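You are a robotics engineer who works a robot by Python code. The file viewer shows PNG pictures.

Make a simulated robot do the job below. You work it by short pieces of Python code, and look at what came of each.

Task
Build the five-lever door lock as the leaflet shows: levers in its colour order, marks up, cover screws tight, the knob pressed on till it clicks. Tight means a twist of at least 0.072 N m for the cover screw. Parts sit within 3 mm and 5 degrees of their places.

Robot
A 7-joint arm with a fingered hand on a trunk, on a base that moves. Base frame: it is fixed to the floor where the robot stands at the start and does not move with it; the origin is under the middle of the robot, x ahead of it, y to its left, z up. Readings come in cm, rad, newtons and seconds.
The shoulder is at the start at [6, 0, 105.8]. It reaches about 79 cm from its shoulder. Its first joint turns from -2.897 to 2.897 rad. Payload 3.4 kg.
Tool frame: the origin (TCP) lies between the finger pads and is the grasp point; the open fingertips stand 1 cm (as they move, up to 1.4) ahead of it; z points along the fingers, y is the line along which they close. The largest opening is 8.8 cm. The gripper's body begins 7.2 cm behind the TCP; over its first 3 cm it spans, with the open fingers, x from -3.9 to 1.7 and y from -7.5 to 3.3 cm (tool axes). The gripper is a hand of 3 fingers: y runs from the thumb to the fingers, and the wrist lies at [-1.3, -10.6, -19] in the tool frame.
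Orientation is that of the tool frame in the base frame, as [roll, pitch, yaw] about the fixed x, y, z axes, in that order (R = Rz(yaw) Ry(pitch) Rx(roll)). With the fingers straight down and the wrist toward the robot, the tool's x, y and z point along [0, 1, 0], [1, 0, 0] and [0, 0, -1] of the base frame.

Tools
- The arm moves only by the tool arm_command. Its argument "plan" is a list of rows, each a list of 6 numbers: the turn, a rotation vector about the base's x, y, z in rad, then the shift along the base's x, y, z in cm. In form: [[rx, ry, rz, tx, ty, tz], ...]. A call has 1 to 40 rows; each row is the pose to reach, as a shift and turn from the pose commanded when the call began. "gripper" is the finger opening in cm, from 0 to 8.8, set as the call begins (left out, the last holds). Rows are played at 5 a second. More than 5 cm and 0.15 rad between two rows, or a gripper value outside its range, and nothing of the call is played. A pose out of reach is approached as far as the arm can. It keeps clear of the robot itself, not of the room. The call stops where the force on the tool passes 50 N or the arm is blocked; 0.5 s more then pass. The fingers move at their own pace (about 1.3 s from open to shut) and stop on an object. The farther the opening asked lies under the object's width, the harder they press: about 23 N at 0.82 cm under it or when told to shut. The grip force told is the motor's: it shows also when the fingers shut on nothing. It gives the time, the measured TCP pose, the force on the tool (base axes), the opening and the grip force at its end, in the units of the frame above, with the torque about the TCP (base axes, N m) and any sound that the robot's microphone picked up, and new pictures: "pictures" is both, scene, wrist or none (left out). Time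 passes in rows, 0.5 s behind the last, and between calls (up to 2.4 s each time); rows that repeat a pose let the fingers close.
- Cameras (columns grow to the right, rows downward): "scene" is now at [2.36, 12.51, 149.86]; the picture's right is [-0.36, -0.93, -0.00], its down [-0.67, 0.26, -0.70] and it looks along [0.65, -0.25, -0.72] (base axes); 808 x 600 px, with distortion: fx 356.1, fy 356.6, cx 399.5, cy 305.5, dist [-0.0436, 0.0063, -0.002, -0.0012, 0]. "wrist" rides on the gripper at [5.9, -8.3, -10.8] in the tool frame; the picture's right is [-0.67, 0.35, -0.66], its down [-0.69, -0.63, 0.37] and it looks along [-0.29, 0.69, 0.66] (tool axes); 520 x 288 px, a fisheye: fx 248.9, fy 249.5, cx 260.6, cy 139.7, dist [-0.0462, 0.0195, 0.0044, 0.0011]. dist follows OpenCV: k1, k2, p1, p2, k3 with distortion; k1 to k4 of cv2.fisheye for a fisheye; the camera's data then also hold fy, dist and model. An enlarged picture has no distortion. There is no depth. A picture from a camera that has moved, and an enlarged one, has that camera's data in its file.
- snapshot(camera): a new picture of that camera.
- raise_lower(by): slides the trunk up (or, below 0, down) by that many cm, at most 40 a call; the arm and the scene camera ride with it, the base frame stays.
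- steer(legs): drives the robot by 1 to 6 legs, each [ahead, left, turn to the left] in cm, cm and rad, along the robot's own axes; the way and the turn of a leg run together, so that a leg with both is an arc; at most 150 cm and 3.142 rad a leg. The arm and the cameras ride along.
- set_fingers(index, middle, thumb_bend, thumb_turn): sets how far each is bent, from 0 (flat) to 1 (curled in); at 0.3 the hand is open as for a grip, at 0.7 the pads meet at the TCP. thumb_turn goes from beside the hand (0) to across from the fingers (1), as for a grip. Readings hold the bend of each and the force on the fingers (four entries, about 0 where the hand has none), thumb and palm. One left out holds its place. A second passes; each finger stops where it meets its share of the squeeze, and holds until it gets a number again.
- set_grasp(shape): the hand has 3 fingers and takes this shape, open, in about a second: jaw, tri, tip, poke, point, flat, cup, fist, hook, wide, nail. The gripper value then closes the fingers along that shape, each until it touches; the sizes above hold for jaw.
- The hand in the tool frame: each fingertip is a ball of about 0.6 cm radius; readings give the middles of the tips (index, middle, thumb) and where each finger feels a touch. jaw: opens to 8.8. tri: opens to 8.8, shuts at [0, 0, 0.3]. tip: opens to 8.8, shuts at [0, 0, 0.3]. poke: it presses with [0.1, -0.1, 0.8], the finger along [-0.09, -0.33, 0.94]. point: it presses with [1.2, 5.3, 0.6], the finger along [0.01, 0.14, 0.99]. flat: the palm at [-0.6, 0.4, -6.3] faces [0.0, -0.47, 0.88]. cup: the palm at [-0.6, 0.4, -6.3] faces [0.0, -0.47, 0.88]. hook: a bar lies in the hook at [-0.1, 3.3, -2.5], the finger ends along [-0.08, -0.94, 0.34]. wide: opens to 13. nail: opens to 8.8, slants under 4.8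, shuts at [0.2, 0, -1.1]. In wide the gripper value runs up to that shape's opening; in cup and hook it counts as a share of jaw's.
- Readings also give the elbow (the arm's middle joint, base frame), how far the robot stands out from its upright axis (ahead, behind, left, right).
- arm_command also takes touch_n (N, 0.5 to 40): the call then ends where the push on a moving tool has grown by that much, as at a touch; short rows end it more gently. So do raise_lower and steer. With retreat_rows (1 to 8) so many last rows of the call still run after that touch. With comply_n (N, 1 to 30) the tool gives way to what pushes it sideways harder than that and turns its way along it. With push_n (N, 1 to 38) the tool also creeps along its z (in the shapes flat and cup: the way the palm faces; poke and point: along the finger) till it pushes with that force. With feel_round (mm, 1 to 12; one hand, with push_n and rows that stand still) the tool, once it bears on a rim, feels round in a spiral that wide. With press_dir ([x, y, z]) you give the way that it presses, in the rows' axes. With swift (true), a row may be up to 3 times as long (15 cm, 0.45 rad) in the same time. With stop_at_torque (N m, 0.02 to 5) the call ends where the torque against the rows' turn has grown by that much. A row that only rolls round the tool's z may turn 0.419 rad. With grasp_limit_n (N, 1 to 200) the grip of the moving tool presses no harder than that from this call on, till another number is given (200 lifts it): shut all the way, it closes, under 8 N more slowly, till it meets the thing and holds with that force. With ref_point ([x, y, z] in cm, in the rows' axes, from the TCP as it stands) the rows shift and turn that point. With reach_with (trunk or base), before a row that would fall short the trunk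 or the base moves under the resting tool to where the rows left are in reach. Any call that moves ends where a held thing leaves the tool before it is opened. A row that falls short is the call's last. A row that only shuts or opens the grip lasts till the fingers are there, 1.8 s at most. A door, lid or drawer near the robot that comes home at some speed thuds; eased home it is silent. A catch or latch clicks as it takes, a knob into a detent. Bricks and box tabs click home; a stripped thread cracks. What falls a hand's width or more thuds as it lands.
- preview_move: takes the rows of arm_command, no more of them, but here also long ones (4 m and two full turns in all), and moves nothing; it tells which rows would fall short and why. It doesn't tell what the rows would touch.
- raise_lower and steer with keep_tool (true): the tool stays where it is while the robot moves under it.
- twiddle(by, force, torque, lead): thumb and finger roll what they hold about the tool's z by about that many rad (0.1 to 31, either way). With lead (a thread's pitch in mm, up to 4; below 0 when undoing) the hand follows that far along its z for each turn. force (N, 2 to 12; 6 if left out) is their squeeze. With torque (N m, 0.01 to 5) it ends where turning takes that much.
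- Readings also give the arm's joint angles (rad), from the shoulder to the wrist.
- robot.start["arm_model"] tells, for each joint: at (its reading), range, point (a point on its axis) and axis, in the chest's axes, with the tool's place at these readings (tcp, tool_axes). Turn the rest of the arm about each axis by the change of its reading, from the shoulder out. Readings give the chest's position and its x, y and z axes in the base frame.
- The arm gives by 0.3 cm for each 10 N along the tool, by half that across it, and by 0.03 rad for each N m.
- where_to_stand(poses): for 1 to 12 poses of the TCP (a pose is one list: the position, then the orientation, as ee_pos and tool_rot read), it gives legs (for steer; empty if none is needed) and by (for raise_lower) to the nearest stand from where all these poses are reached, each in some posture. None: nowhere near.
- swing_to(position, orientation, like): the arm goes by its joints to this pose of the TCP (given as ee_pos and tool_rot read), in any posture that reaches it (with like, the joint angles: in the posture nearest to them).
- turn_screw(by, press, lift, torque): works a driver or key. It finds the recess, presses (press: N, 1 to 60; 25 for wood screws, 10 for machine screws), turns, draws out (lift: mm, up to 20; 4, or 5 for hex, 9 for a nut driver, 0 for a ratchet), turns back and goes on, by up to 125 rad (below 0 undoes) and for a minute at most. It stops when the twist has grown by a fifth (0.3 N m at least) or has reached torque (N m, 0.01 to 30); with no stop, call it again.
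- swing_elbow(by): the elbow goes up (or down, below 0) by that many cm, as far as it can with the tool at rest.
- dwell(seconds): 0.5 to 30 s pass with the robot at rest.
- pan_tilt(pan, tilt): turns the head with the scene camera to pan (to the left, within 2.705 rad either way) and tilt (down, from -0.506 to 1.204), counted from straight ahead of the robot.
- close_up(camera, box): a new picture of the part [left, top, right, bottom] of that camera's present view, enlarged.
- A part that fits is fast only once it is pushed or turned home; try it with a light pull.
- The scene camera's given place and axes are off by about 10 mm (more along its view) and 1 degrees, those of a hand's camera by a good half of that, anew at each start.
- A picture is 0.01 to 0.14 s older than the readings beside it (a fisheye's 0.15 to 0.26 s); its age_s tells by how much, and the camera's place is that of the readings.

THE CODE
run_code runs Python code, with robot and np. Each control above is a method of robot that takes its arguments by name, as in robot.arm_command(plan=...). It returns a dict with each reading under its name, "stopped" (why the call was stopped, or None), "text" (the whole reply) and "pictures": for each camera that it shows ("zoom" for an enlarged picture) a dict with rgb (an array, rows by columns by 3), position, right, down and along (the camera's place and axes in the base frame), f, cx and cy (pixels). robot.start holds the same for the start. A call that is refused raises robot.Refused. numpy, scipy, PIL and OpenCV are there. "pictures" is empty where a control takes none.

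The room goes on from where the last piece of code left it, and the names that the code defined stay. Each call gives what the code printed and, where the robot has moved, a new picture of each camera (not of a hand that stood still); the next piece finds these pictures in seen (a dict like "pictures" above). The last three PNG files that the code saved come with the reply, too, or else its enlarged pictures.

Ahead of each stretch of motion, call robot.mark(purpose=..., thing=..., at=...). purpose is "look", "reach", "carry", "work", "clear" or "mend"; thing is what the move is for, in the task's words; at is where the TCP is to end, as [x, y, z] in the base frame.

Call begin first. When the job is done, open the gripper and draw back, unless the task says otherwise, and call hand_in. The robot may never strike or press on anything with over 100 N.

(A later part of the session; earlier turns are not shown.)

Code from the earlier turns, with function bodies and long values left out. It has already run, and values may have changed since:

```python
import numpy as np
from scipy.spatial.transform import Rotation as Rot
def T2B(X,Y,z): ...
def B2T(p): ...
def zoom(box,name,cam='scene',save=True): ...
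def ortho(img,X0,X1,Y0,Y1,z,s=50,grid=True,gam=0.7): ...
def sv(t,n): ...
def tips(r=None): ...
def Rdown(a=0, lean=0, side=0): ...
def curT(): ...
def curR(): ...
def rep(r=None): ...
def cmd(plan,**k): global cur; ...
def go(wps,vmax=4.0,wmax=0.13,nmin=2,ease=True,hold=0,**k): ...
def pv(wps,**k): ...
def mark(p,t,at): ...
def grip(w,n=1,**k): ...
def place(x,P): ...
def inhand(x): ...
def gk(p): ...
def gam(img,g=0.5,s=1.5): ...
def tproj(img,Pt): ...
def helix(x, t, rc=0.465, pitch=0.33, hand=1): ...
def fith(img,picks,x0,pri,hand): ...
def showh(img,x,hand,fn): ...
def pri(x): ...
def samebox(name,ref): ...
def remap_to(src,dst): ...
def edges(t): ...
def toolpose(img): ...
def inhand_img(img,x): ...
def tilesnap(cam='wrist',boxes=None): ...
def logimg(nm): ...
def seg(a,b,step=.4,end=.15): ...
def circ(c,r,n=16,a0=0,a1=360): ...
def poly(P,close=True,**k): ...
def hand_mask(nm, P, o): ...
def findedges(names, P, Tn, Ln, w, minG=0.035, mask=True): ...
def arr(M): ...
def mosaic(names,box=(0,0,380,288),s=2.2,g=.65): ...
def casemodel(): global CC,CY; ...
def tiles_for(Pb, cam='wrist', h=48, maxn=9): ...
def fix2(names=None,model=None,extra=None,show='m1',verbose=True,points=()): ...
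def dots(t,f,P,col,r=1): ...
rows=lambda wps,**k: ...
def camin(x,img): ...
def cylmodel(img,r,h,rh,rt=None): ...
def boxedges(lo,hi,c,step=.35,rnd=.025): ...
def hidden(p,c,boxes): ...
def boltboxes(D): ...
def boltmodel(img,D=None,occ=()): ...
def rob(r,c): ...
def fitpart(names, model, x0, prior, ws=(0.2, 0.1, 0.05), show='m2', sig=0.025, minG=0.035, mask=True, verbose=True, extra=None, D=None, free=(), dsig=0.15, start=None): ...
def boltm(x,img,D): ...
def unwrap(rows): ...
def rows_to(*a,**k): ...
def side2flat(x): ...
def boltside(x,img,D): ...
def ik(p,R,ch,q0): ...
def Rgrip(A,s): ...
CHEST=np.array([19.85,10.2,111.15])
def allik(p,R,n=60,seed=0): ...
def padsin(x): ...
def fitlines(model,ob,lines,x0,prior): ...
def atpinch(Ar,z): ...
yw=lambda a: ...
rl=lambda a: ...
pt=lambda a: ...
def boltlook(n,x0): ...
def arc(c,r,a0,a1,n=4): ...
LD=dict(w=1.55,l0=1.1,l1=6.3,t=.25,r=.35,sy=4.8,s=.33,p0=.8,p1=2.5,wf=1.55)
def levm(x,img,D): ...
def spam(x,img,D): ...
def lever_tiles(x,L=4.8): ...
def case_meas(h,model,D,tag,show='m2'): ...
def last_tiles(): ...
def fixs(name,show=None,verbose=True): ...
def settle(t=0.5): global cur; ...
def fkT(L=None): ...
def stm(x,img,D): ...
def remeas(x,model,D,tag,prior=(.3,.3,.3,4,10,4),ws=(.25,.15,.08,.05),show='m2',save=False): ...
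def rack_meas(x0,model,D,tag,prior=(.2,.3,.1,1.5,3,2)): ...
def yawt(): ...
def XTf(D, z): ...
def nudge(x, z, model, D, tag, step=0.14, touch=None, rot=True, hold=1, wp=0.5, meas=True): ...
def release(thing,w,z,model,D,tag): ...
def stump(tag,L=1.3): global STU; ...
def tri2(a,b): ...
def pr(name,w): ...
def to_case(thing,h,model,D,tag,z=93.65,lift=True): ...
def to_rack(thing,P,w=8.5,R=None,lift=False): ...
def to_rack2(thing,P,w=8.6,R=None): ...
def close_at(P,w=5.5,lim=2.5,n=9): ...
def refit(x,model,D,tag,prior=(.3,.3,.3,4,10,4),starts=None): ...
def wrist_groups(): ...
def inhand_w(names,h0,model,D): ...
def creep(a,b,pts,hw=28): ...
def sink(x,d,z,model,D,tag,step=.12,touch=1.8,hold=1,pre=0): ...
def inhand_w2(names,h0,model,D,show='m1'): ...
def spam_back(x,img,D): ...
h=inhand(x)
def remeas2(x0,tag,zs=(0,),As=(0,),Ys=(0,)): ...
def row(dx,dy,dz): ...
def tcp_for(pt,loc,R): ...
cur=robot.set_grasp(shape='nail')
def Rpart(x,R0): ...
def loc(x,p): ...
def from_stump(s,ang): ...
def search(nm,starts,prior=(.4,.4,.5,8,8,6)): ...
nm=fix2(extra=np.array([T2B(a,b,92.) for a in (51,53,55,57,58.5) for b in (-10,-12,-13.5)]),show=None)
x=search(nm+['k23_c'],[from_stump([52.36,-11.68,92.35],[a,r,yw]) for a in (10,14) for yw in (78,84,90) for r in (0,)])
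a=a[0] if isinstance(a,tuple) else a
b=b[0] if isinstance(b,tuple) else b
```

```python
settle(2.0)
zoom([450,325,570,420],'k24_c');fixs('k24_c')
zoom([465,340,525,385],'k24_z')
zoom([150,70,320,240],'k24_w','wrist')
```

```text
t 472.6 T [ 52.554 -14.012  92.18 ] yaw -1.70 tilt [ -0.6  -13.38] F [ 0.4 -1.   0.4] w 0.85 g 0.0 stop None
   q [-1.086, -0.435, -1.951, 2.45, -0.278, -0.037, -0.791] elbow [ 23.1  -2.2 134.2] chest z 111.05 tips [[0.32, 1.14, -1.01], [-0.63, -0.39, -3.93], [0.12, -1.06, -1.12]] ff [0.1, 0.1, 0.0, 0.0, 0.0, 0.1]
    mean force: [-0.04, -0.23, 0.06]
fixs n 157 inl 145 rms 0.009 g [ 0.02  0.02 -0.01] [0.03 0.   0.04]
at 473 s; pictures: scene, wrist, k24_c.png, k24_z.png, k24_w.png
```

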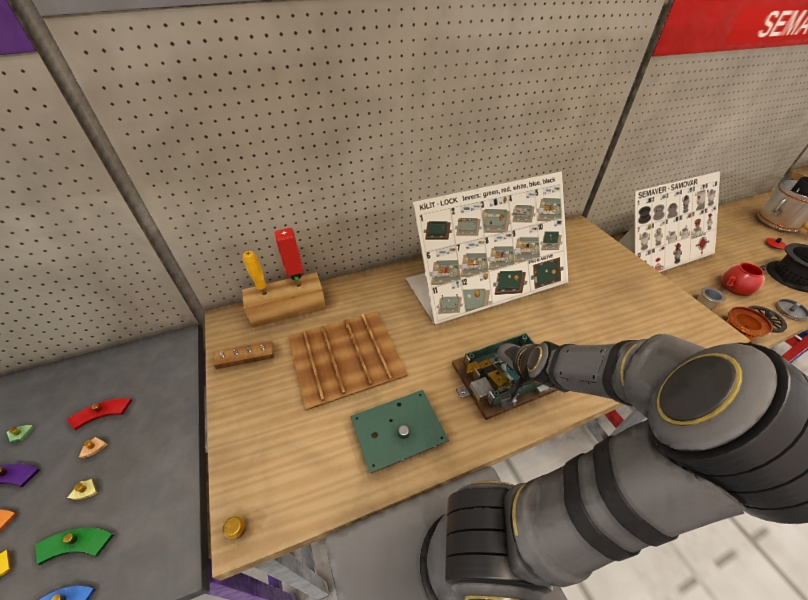

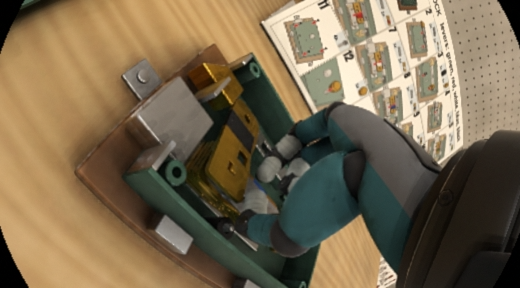

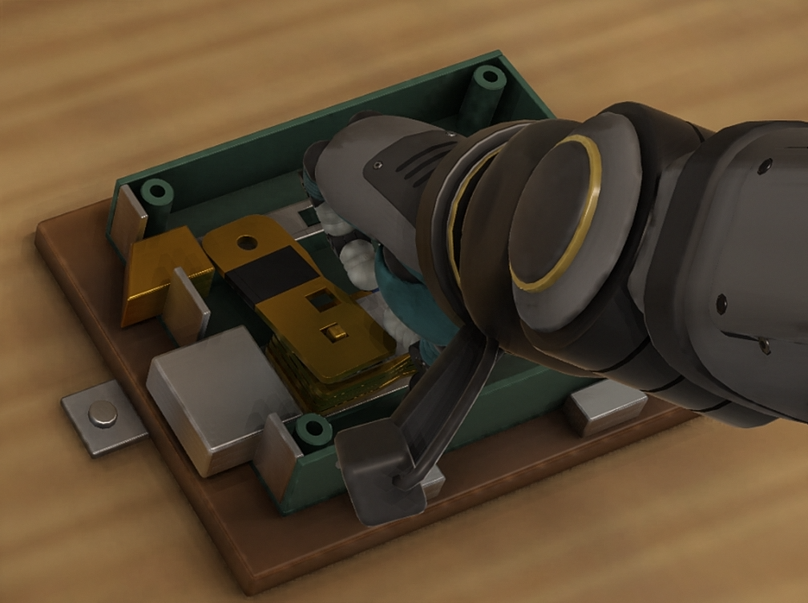

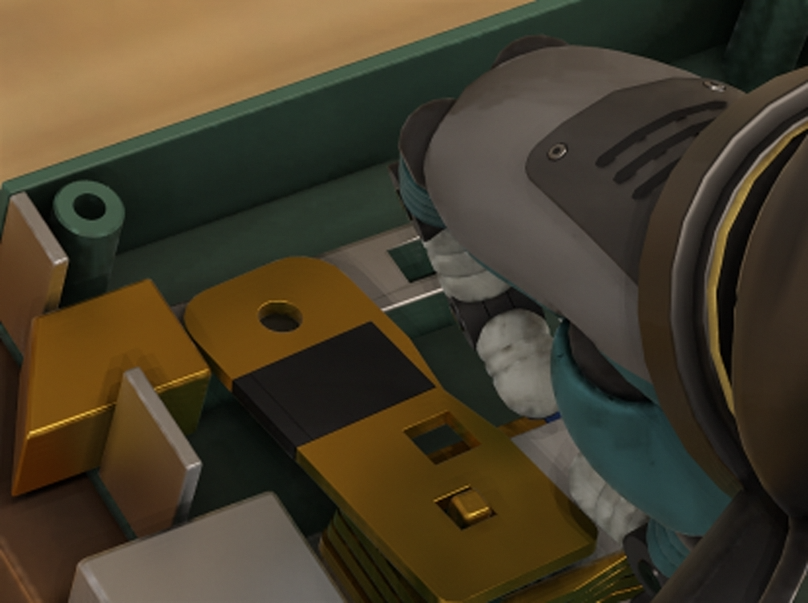

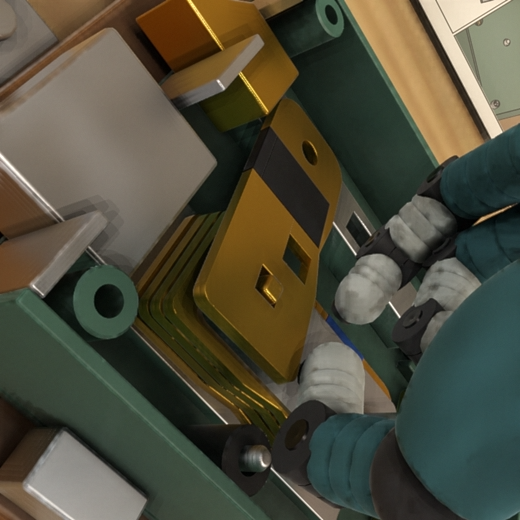

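```python
nm=fix2(extra=np.array([T2B(a,b,92.) for a in (51,53,55,57,58.5) for b in (-10,-12,-13.5)]),show=None)
a=tri2(('k24_z',280,316),('k24_w',310,152));b=tri2(('k24_z',465,507),('k24_w',267,287));print(a,b)
x=search(nm+['k24_c'],[from_stump([52.36,-11.62,92.3],[a_,r,yw]) for a_ in (10,13) for yw in (90,93,96) for r in (0,5)])
print(place(x,np.array([0,LD['sy'],0])),[place(x,np.array([a,b,0])).round(2) for a in (-1.535,0,1.535) for b in (-1.1,6.3)],'tips in lever frame',loc(x,B2T(tips()[0])),loc(x,B2T(tips()[2])))
```

```text
fix2 n 126 inl 124 rms 0.011 T [ 52.519 -13.978  92.217] read [ 52.554 -14.012  92.18 ] yaw -1.70 g [ 0.01 -0.09 -0.06] [ 0.06  0.1  -0.05]
(array([ 57.028, -11.236,  91.594]), np.float64(0.019909470135020712)) (array([ 52.428, -11.638,  92.342]), np.float64(0.005046996873722732))
[(156, [57.01, -11.23, 91.31, 10.78, -0.76, 93.71]), (156, [57.01, -11.23, 91.31, 10.78, -0.76, 93.71]), (139, [57.02, -11.27, 91.26, 12.21, -0.27, 92.82]), (139, [57.02, -11.27, 91.26, 12.2, -0.28, 92.83])]
part [ 57.01  -11.234  91.31   10.776  -0.766  93.71 ] sd [0.01 0.01 0.01 0.11 0.25 0.13] n 158 inl 156 rms 0.014 {}
[ 52.315 -11.551  92.206] [array([ 58.19, -12.69,  91.08]), array([ 50.93, -13.18,  92.47]), array([ 58.09, -11.16,  91.1 ]), array([ 50.83, -11.65,  92.49]), array([57.99, -9.63, 91.13]), array([ 50.74, -10.12,  92.51])] tips in lever frame [-1.988  3.755  1.159] [-1.946  5.951  0.899]
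at 473 s; pictures: m2.png
```

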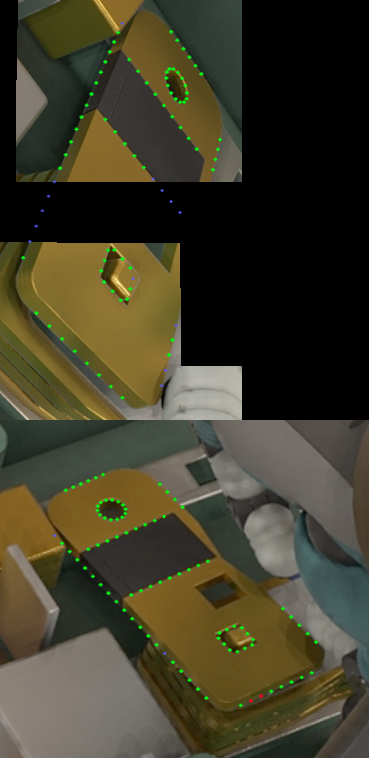

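```python
xg=x.copy();xg[4]=0
Rg=Rpart(xg,Rdown(90,-0.6));Pg=place(xg,np.array([0.0,2.40,0.065]));up=-B2T(Rg[:,2]);print(Pg,up)
c=curT()
W1=[(c+[0,.4,1.6],None),(np.array([52.8,-13.2,96.8]),Rdown(25,0,0))]
W2=[(np.array([53.5,-12.6,97.2]),Rdown(90)),(np.array([54.6,-11.8,96.8]),Rdown(150,4)),(Pg+up*3.6,Rg),(Pg+up*1.2,Rg)]
pv(W1+W2+[(Pg,Rg)],vmax=2)
q=np.array(cur['joint angles'])
for p,R in W1[1:]+W2:
    r=ik(T2B(*p),R,CHEST,q);print(r);q=r[0]
print(robot.start['arm_model'])
```

```text
[ 54.669 -11.386  91.823] [0.176 0.011 0.984]
36 would fall short: row 33, 34, 35 (row 33: joint 6, 7 at its end (1 is at the shoulder); short by 0.5 cm and 0.105 rad; another posture of the arm reaches the last pose; with reach_with the robot looks for a place from which the rows are in reach)
fingertips at the last pose, as now bent (base frame): [[49.5, -24.2, 92.9], [51.5, -23.5, 95.5], [51.7, -24.5, 92.7]]
(array([-1.043, -0.947, -1.96 ,  1.676, -0.242,  0.997, -1.441]), np.float64(3.940147426900366e-05))
(array([-1.506, -1.168, -2.005,  1.126, -0.501,  1.786, -2.214]), np.float64(4.153612799484563e-05))
(array([-1.767, -1.138, -2.085,  1.147, -0.885,  2.007, -3.002]), np.float64(0.822757694362358))
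(array([-1.706, -1.195, -1.899,  1.563, -1.298,  2.007, -3.002]), np.float64(4.236633299195941))
(array([-1.705, -1.258, -1.908,  1.559, -1.347,  2.007, -3.002]), np.float64(3.9843791255172727))
{'at': [-0.50475, -0.51435, -1.1479, 1.40691, -0.06004, 1.43763, -0.72239], 'range': [[-2.86234, 2.86234], [-1.46608, 2.05949], [-2.56563, 2.56563], [0.03491, 2.56563], [-2.86234, 2.86234], [-2.00713, 2.00713], [-3.00197, 3.00197]], 'point': [[6.08, 0.0, -15.32], [6.1, 0.0, 0.03], [2.74, -1.86, 6.83], [-2.51, -8.34, 23.4], [2.31, -15.31, 29.62], [16.54, -29.17, 36.81], [20.75, -29.17, 31.22]], 'axis': [[-0.0009, 0.0, -1.0], [-0.4836, 0.8753, 0.0005], [-0.4298, -0.2379, 0.871], [0.4968, 0.7432, 0.4481], [0.6737, -0.6558, 0.3406], [0.5288, 0.7498, 0.3977], [0.6012, -0.0001, -0.7991]], 'slides': [False, False, False, False, False, False, False], 'tcp': [27.12, -27.9, 17.82], 'tool_axes': [[0.0006, 1.0, 0.0004], [1.0, -0.0006, -0.0008], [-0.0008, 0.0004, -1.0]]}
at 473 s; pictures: scene, wrist
```

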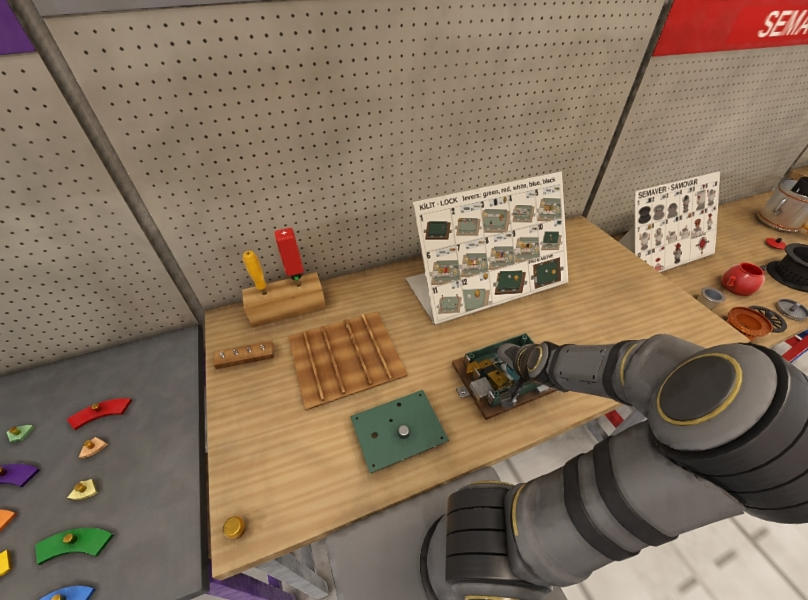

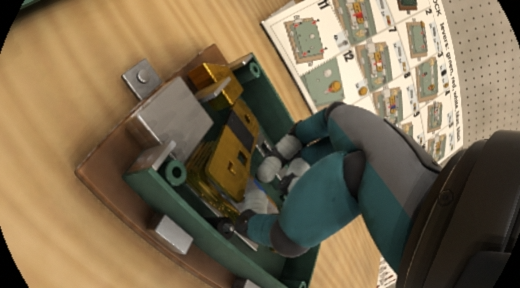

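```python
print(CHEST)
rng=np.array(robot.start['arm_model']['range']);rs=np.random.RandomState(0)
def sols(p,R,ch=CHEST,n=60):
    out=[]
    for i in range(n):
        q,e=ik(T2B(*p),R,ch,rs.uniform(rng[:,0],rng[:,1])*.9)
        if e<.01: out.append(q)
    return sorted(out,key=lambda q:-np.minimum(q-rng[:,0],rng[:,1]-q).min())
for q in sols(Pg,Rg)[:14]: print(q.round(2),np.minimum(q-rng[:,0],rng[:,1]-q).min().round(2))
```

```text
[ 19.85  10.2  111.15]
[ 0.2   1.11 -0.84  1.29  0.09  1.51  2.16] 0.5
[ 0.11  1.21 -1.02  1.29  0.26  1.53  2.06] 0.48
[ 0.51  0.94 -0.29  1.29 -0.33  1.54  2.43] 0.47
[ 0.59  0.92 -0.17  1.29 -0.42  1.56  2.49] 0.45
[ 0.78  0.92  0.12  1.29 -0.61  1.62  2.6 ] 0.38
[ 0.91  0.94  0.32  1.29  2.4  -1.68 -0.48] 0.33
[-0.01  1.64 -1.57  1.29 -2.32 -1.72 -1.4 ] 0.29
[ 0.73  0.92  0.05  1.29  2.58 -1.61 -0.57] 0.28
[ 1.06  1.    0.57  1.29  2.23 -1.77 -0.4 ] 0.24
[ 1.06  1.01  0.57  1.29  2.23 -1.77 -0.39] 0.24
[ 0.03  1.38 -1.26  1.29 -2.64 -1.59 -1.23] 0.23
[ 1.09  1.02  0.63  1.29  2.19 -1.79 -0.38] 0.22
[ 1.13  1.05  0.69  1.29  2.15 -1.82 -0.36] 0.19
[ 1.2   1.11  0.84  1.29  2.04 -1.89 -0.32] 0.12
at 473 s; pictures: none, as the robot has not moved
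```

```python
for sk,ln in [(-5,-.6),(-7,-.6),(-9,-.6),(-12,-.6),(-5,-2),(-7,-2)]:
    Rg=Rpart(xg,Rdown(90+sk,ln));up=-B2T(Rg[:,2])
    W2=[(np.array([53.5,-12.6,97.2]),Rdown(90)),(np.array([54.6,-11.8,96.6]),Rdown(150,4)),(Pg+up*3.4,Rg),(Pg+up*1.2,Rg)]
    r=robot.preview_move(plan=rows_to(W1+W2+[(Pg,Rg)],vmax=2)[:40]);print(sk,ln,r['text'].split('\n')[0][:200])
```

```text
-5 -0.6 every row is in reach
-7 -0.6 every row is in reach
-9 -0.6 every row is in reach
-12 -0.6 every row is in reach
-5 -2 every row is in reach
-7 -2 every row is in reach
at 473 s; pictures: scene, wrist
```

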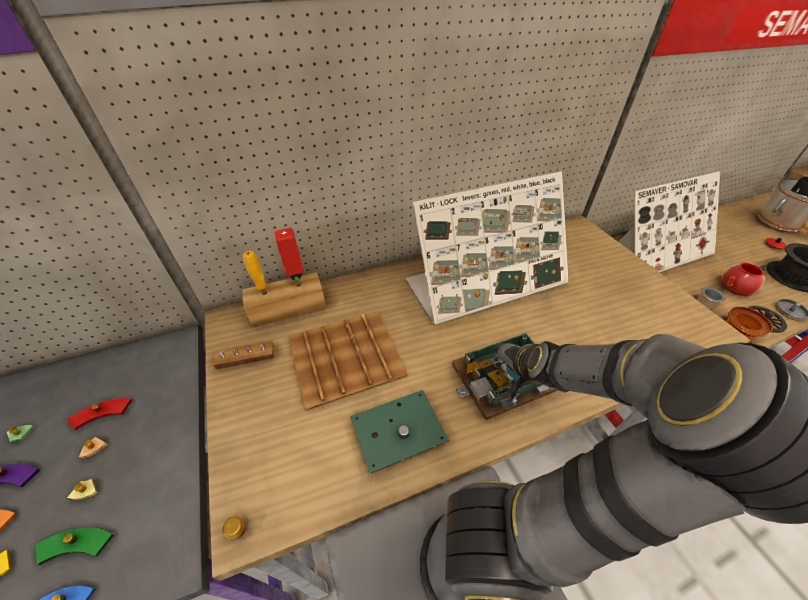

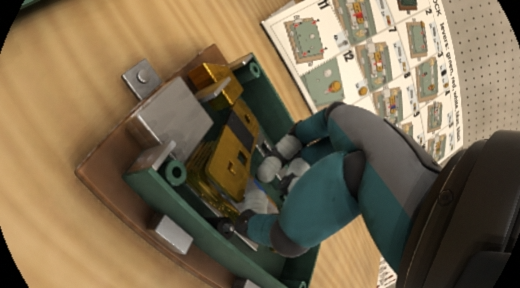

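```python
Rg=Rpart(xg,Rdown(90-6.5,-.6));up=-B2T(Rg[:,2])
mark('mend','black lever',Pg)
go(W1,vmax=2)
cur=robot.set_grasp(shape='tip');rep()
W2=[(np.array([53.5,-12.6,97.2]),Rdown(90)),(np.array([54.6,-11.8,96.8]),Rdown(150,4)),(Pg+up*3.8,Rg),(Pg+up*2.6,Rg)]
go(W2,vmax=2,hold=2,gripper=8.4,grasp_limit_n=5)
zoom([450,325,570,420],'k25_z')
x=remeas2(x,'k25')
print('tips in lever frame',loc(x,B2T(tips()[0])),loc(x,B2T(tips()[2])),loc(x,curT()))
```

```text
t 473.3 T [ 52.583 -14.046  92.18 ] yaw -1.70 tilt [ -0.6  -13.38] F [ 0.1  0.3 -0.3] w 0.85 g 0.1 stop stopped in row 2: the held thing left the tool; the commanded pose is now the measured one
   q [-1.087, -0.435, -1.953, 2.449, -0.278, -0.035, -0.791] elbow [ 23.1  -2.2 134.2] chest z 111.05 tips [[0.32, 1.14, -1.01], [-0.63, -0.39, -3.93], [0.12, -1.06, -1.12]] ff [0.0, 0.1, 0.0, 0.0, 0.0, 0.0]
    joints allow a turn about the tool's z of: [0.349, -3.491] | stopped in row 2: the held thing left the tool; the commanded pose is now the measured one
t 474.2 T [ 53.105 -13.867  92.6  ] yaw -1.76 tilt [ -0.74 -13.6 ] F [13.3  5.2 19.2] w 7.89 g 0.1 stop None
   q [-1.089, -0.419, -1.934, 2.44, -0.264, -0.023, -0.777] elbow [ 23.3  -1.5 134.4] chest z 111.13 tips [[0.02, 4.95, 0.19], [-0.63, -0.39, -3.93], [0.06, -2.36, 0.29]] ff [0.0, 0.0, 0.0, 0.0, 18.2, 0.1]
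    touch: [-, -, [0.41, -2.93, 0.84]]
t 481.2 T [ 54.606 -11.494  93.89 ] yaw 177.47 tilt [-10.47  -1.23] F [ 0.1 -0.3 -0.7] w 8.06 g 0.0 stop None
   q [-2.028, -1.108, -2.094, 1.456, -0.915, 1.991, -2.991] elbow [ 38.9 -10.3 121.1] chest z 111.01 tips [[0.01, 4.7, 0.26], [-0.63, -0.39, -3.93], [-0.03, -4.81, 0.2]] ff [0.1, 0.0, 0.0, 0.0, 0.0, 0.0]
    mean force: [-0.29, -0.15, -0.02] | joints allow a turn about the tool's z of: [3.491, 0.0]
fix2 n 189 inl 187 rms 0.011 T [ 54.704 -11.439  94.156] read [ 54.606 -11.494  93.89 ] yaw 177.48 g [-0.02  0.2  -0.01] [0.05 0.01 0.09]
fixs n 159 inl 155 rms 0.008 g [-0.    0.03 -0.02] [ 0.06 -0.   -0.01]
part [ 57.097 -11.174  91.44    9.441  -2.739  94.581] sd [0.01 0.01 0.01 0.18 0.42 0.16] n 92 inl 71 rms 0.021 {}
[ 52.39  -11.589  92.225] [ 50.906 -11.72   92.472] [ 58.178 -11.079  91.26 ] [ 50.042 -11.226  94.769] [ 59.39  -11.648  93.07 ]
tips in lever frame [0.671 7.483 2.101] [-0.576 -1.945  2.005] [0.057 2.819 2.284]
at 481 s; pictures: scene, wrist, k25_z.png, m2.png
```

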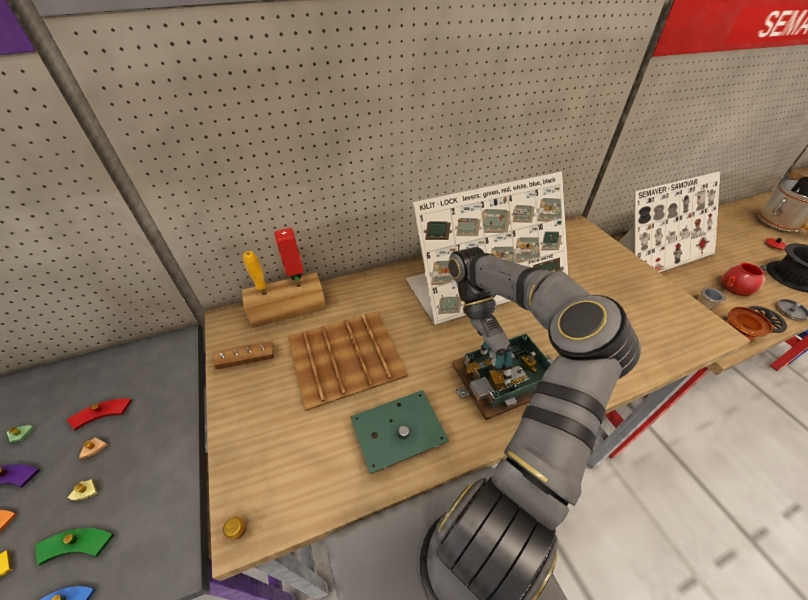

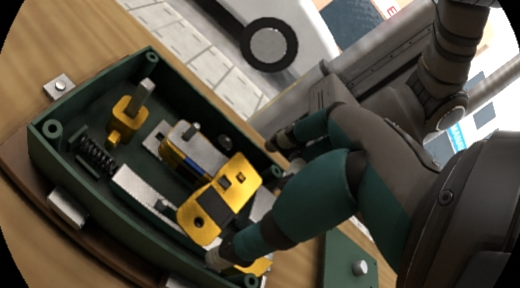

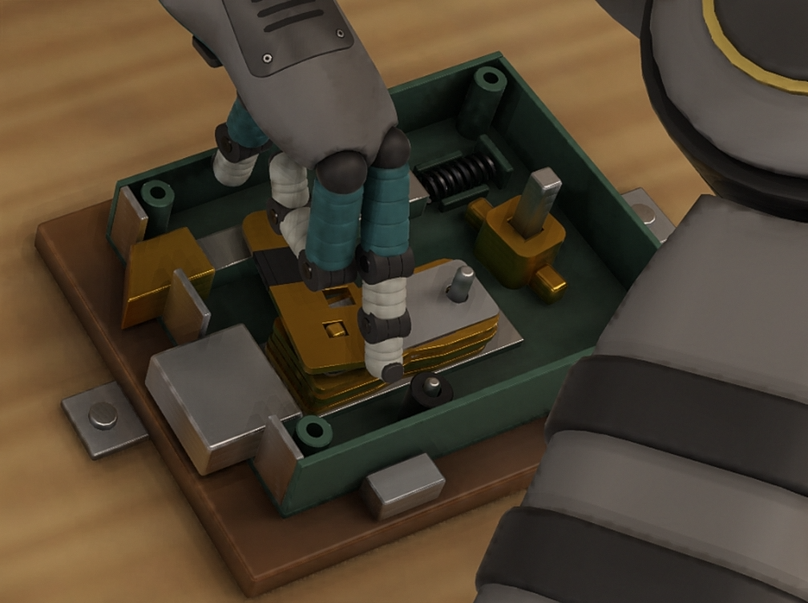

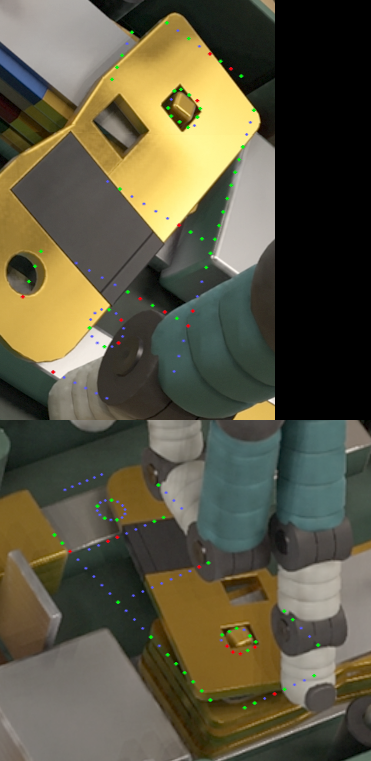

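```python
nm=fix2(extra=np.array([T2B(a,b,92.) for a in (51,53,55,57,58.5) for b in (-10,-12,-14)]),show=None)
x=search(nm+['k25_c'],[from_stump([52.33,-11.6,92.22],[a_,r,yw]) for a_ in (11,) for yw in (74,77,80,83,86) for r in (0,)])
print(place(x,np.array([0,LD['sy'],0])),[place(x,np.array([a,b,0])).round(2) for a in (-1.535,0,1.535) for b in (-1.1,6.3)],'tips in lever frame',loc(x,B2T(tips()[0])),loc(x,B2T(tips()[2])),loc(x,curT()))
print(Rot.from_matrix(inhand(x)[1]).as_euler('xyz',degrees=True))
zoom([60,20,300,260],'k25_w','wrist')
```

```text
fix2 n 187 inl 183 rms 0.010 T [ 54.705 -11.441  94.155] read [ 54.606 -11.494  93.89 ] yaw 177.48 g [-0.02  0.21 -0.01] [0.05 0.01 0.08]
[(133, [57.0, -12.91, 91.32, 11.28, 3.06, 75.62]), (130, [57.01, -12.9, 91.32, 11.21, 3.28, 75.73]), (97, [57.1, -12.5, 91.36, 10.87, 0.32, 79.87]), (93, [57.13, -12.37, 91.28, 12.11, 10.73, 83.55])]
part [ 57.005 -12.907  91.322  11.201   3.252  75.646] sd [0.01 0.01 0.01 0.14 0.48 0.15] n 139 inl 131 rms 0.019 {}
[ 52.466 -11.691  92.251] [array([ 57.67, -14.67,  91.2 ]), array([ 50.66, -12.79,  92.63]), array([ 58.05, -13.19,  91.11]), array([ 51.04, -11.31,  92.54]), array([ 58.43, -11.7 ,  91.02]), array([51.42, -9.82, 92.46])] tips in lever frame [-0.294  7.693  1.979] [ 1.708 -1.602  2.199] [0.689 3.102 2.318]
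[-178.883    0.599 -168.093]
at 481 s; pictures: m2.png, k25_w.png
```

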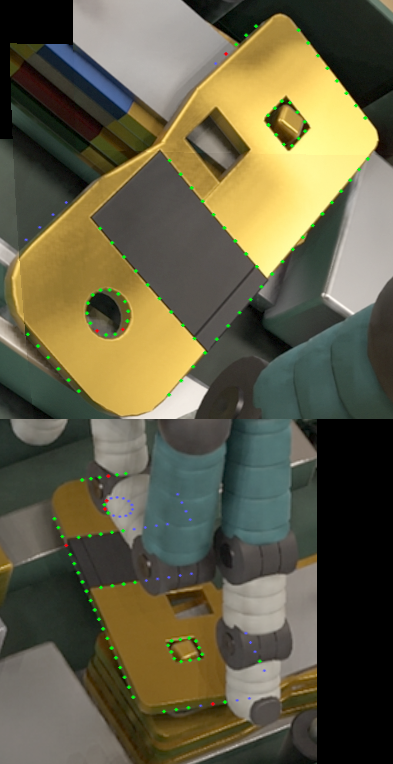

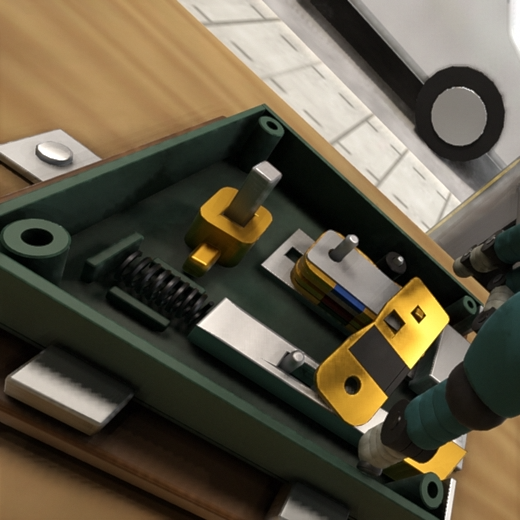

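```python
def ok():
    if cur['stopped']: raise RuntimeError('stopped: '+cur['stopped'])
xg=x.copy();xg[4]=2.8
Rg=Rpart(xg,Rdown(96,-.6));up=-B2T(Rg[:,2]);Pg=place(xg,np.array([0.0,2.5,0.065]));print(Pg)
mark('mend','black lever',Pg)
go([(Pg+up*1.7,Rg),(Pg+up*0.15,Rg)],vmax=0.7,wmax=.06,hold=2,touch_n=3);ok()
x=remeas2(x,'k26')
print('tips in lever frame',loc(x,B2T(tips()[0])),loc(x,B2T(tips()[2])),loc(x,curT()))
zoom([465,340,525,385],'k26_z')
```

```text
[ 54.648 -12.277  91.871]
t 483.2 T [ 54.623 -12.365  91.67 ] yaw 171.57 tilt [-10.59  -0.08] F [-0.3  0.5 -0.3] w 8.33 g 0.0 stop None
   q [-2.03, -1.175, -2.126, 1.386, -0.902, 1.97, -2.944] elbow [ 39.4 -10.8 119.6] chest z 111.01 tips [[0.01, 4.7, 0.26], [-0.63, -0.39, -3.93], [0.01, -4.95, 0.15]] ff [0.0, 0.0, 0.1, 0.0, 0.1, 0.0]
    mean force: [-0.12, 0.08, 0.06] | joints allow a turn about the tool's z of: [3.316, 0.0]
fix2 n 165 inl 161 rms 0.013 T [ 54.693 -12.245  91.873] read [ 54.623 -12.365  91.67 ] yaw 171.48 g [ 0.01  0.06 -0.  ] [0.01 0.02 0.02]
fixs n 161 inl 161 rms 0.007 g [-0.    0.02 -0.02] [ 0.05 -0.01 -0.01]
part [ 57.032 -12.852  91.34   11.62    2.982  75.997] sd [0.01 0.01 0.01 0.11 0.38 0.13] n 137 inl 129 rms 0.016 {}
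[ 52.492 -11.668  92.303] [ 51.06  -11.295  92.607] [ 58.075 -13.124  91.119] [ 50.076 -11.547  92.466] [ 59.475 -13.002  90.833]
tips in lever frame [-0.474  7.143 -0.342] [ 0.472 -2.455  0.011] [-0.005  2.474  0.036]
at 483 s; pictures: scene, wrist, m2.png, k26_z.png
```

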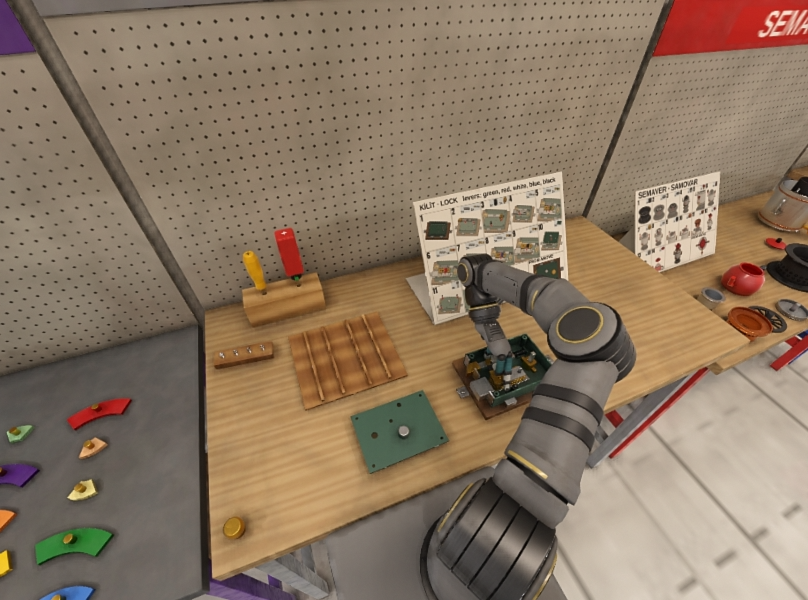

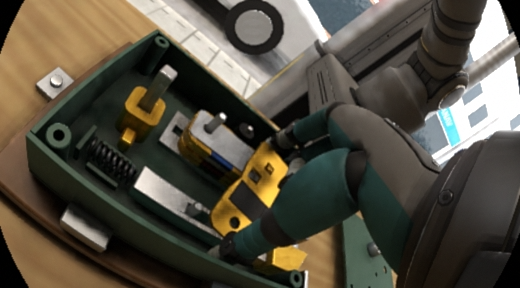

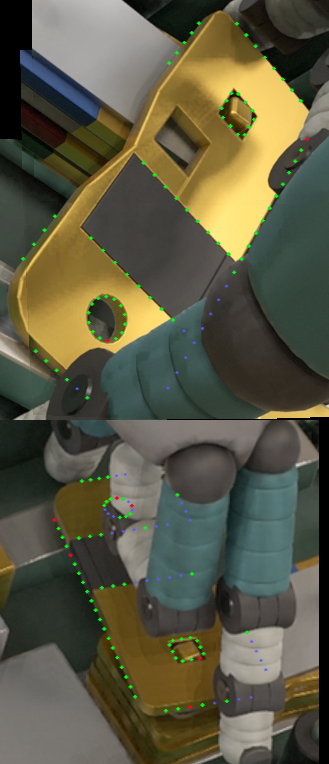

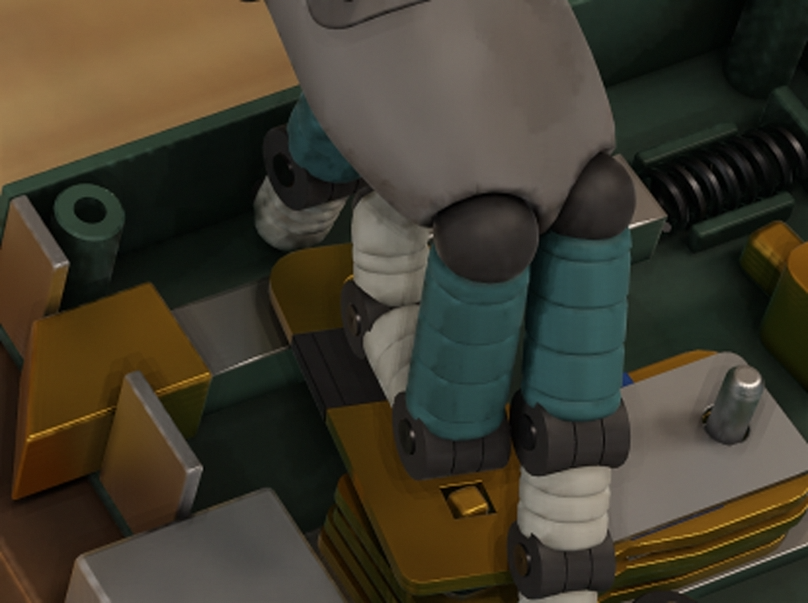

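```python
grip(5.5,n=8,grasp_limit_n=5);ok()
x=remeas2(x,'k27')
print('tips in lever frame',loc(x,B2T(tips()[0])),loc(x,B2T(tips()[2])),loc(x,curT()))
h=inhand(x);print('inhand',h[0],Rot.from_matrix(h[1]).as_euler('xyz',degrees=True))
```

```text
t 485.9 T [ 54.769 -12.247  92.13 ] yaw 171.51 tilt [-11.04  -0.06] F [ 4.  -0.4  6.8] w 6.25 g 4.7 stop stopped in row 8: the held thing left the tool; the commanded pose is now the measured one
   q [-2.039, -1.175, -2.126, 1.374, -0.901, 1.988, -2.946] elbow [ 39.4 -11.2 119.5] chest z 111.02 tips [[0.01, 3.25, 0.31], [-0.71, -0.2, -4.76], [-0.06, -3.77, 0.32]] ff [0.1, 0.0, 0.0, 0.1, 3.8, 0.0]
    mean force: [1.24, -0.52, 2.87] | touch: [-, -, [0.05, -3.61, 0.53]] | joints allow a turn about the tool's z of: [3.316, 0.0] | stopped in row 8: the held thing left the tool; the commanded pose is now the measured one
Traceback (most recent call last):
  File "code288", line 1, in <module>
    grip(5.5,n=8,grasp_limit_n=5);ok()
                                  ~~^^
  File "code287", line 2, in ok
    if cur['stopped']: raise RuntimeError('stopped: '+cur['stopped'])
                       ^^^^^^^^^^^^^^^^^^^^^^^^^^^^^^^^^^^^^^^^^^^^^^
RuntimeError: stopped: stopped in row 8: the held thing left the tool; the commanded pose is now the measured one
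at 486 s; pictures: scene, wrist
```

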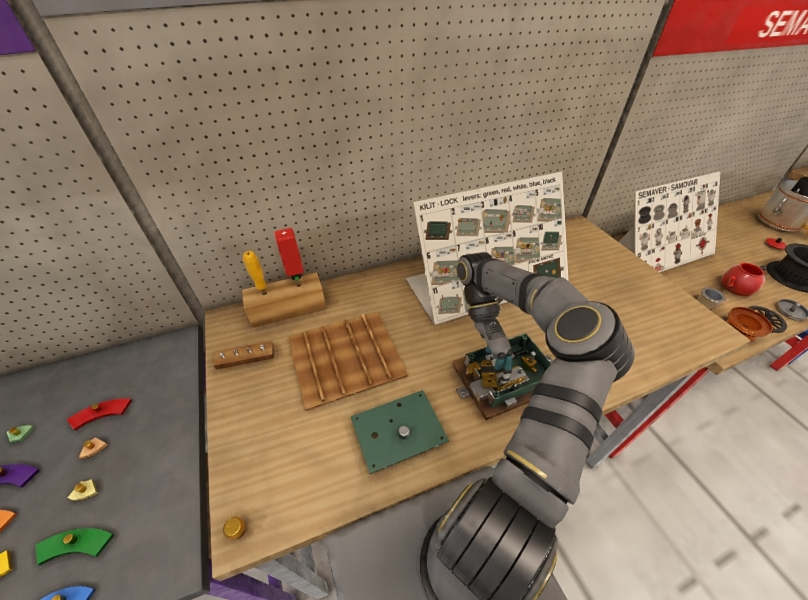

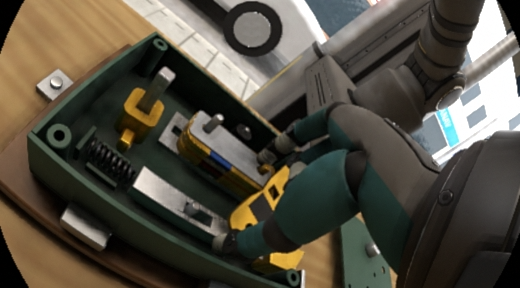

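```python
zoom([450,325,570,420],'k28_c');fixs('k28_c')
zoom([460,345,520,390],'k28_z')
zoom([180,130,330,280],'k28_w','wrist')
```

```text
fixs n 158 inl 157 rms 0.007 g [ 0.    0.02 -0.02] [ 0.05 -0.   -0.  ]
at 489 s; pictures: k28_c.png, k28_z.png, k28_w.png
```

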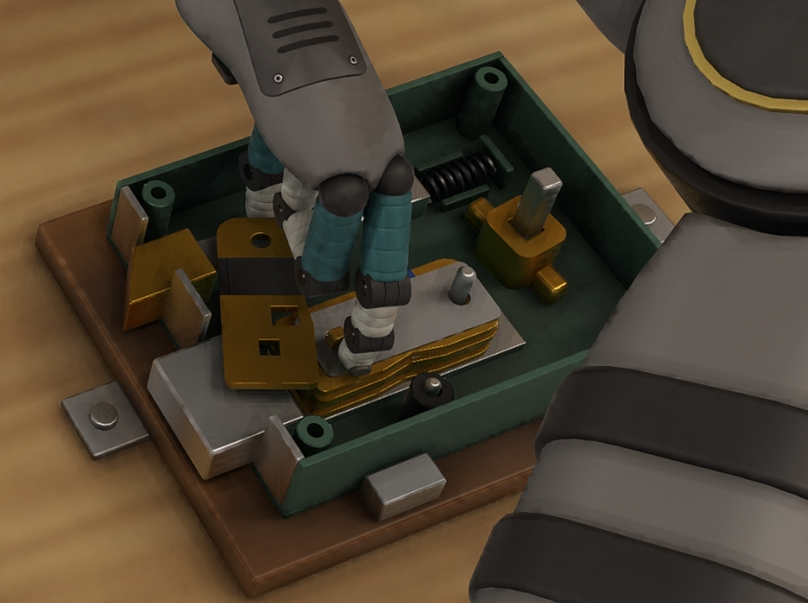

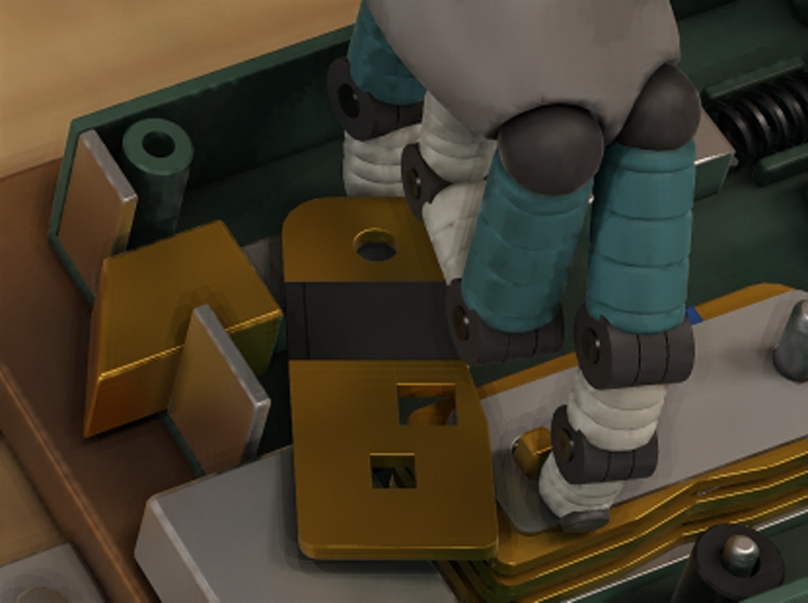

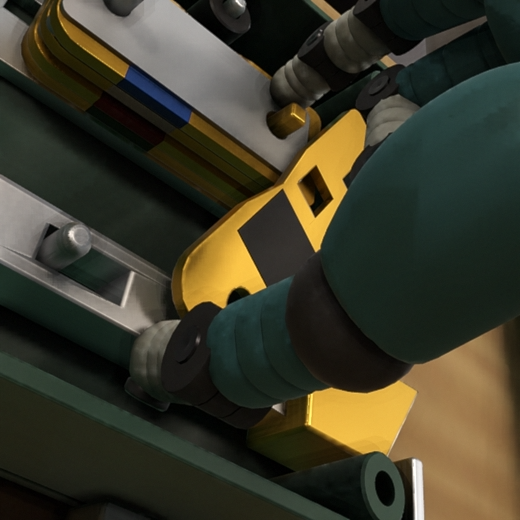

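```python
up=-B2T(curR()[:,2])
mark('mend','black lever',curT()+up*2.6)
cmd([row(*(up*f)) for f in (.25,.7,1.4,2.1,2.6,2.6,2.6)],gripper=8.4)
zoom([450,325,570,420],'k29_c');fixs('k29_c')
nm=fix2(extra=np.array([T2B(a,b,92.) for a in (51,53,55,57,58.5) for b in (-8,-10,-12,-14)]),show=None)
zoom([460,345,520,390],'k29_z')
zoom([160,120,320,280],'k29_w','wrist')
```

```text
t 491.3 T [ 55.183 -12.424  94.48 ] yaw 171.46 tilt [-10.63   0.  ] F [-0.4 -0.2  0.6] w 8.05 g 0.0 stop None
   q [-2.054, -1.114, -2.138, 1.354, -0.852, 2.012, -2.974] elbow [ 39.8  -9.6 121. ] chest z 111.05 tips [[0.03, 4.77, 0.24], [-0.7, -0.26, -3.94], [-0.04, -4.95, 0.06]] ff [0.0, 0.0, 0.0, 0.1, 0.0, 0.0]
    mean force: [-0.53, 0.08, 0.01] | joints allow a turn about the tool's z of: [3.316, 0.0]
fixs n 151 inl 149 rms 0.008 g [ 0.    0.02 -0.01] [ 0.04 -0.01 -0.02]
fix2 n 184 inl 182 rms 0.012 T [ 55.214 -12.27   94.524] read [ 55.183 -12.424  94.48 ] yaw 171.51 g [-0.03  0.26 -0.  ] [-0.03 -0.03 -0.01]
at 491 s; pictures: scene, wrist, k29_c.png, k29_z.png, k29_w.png
```

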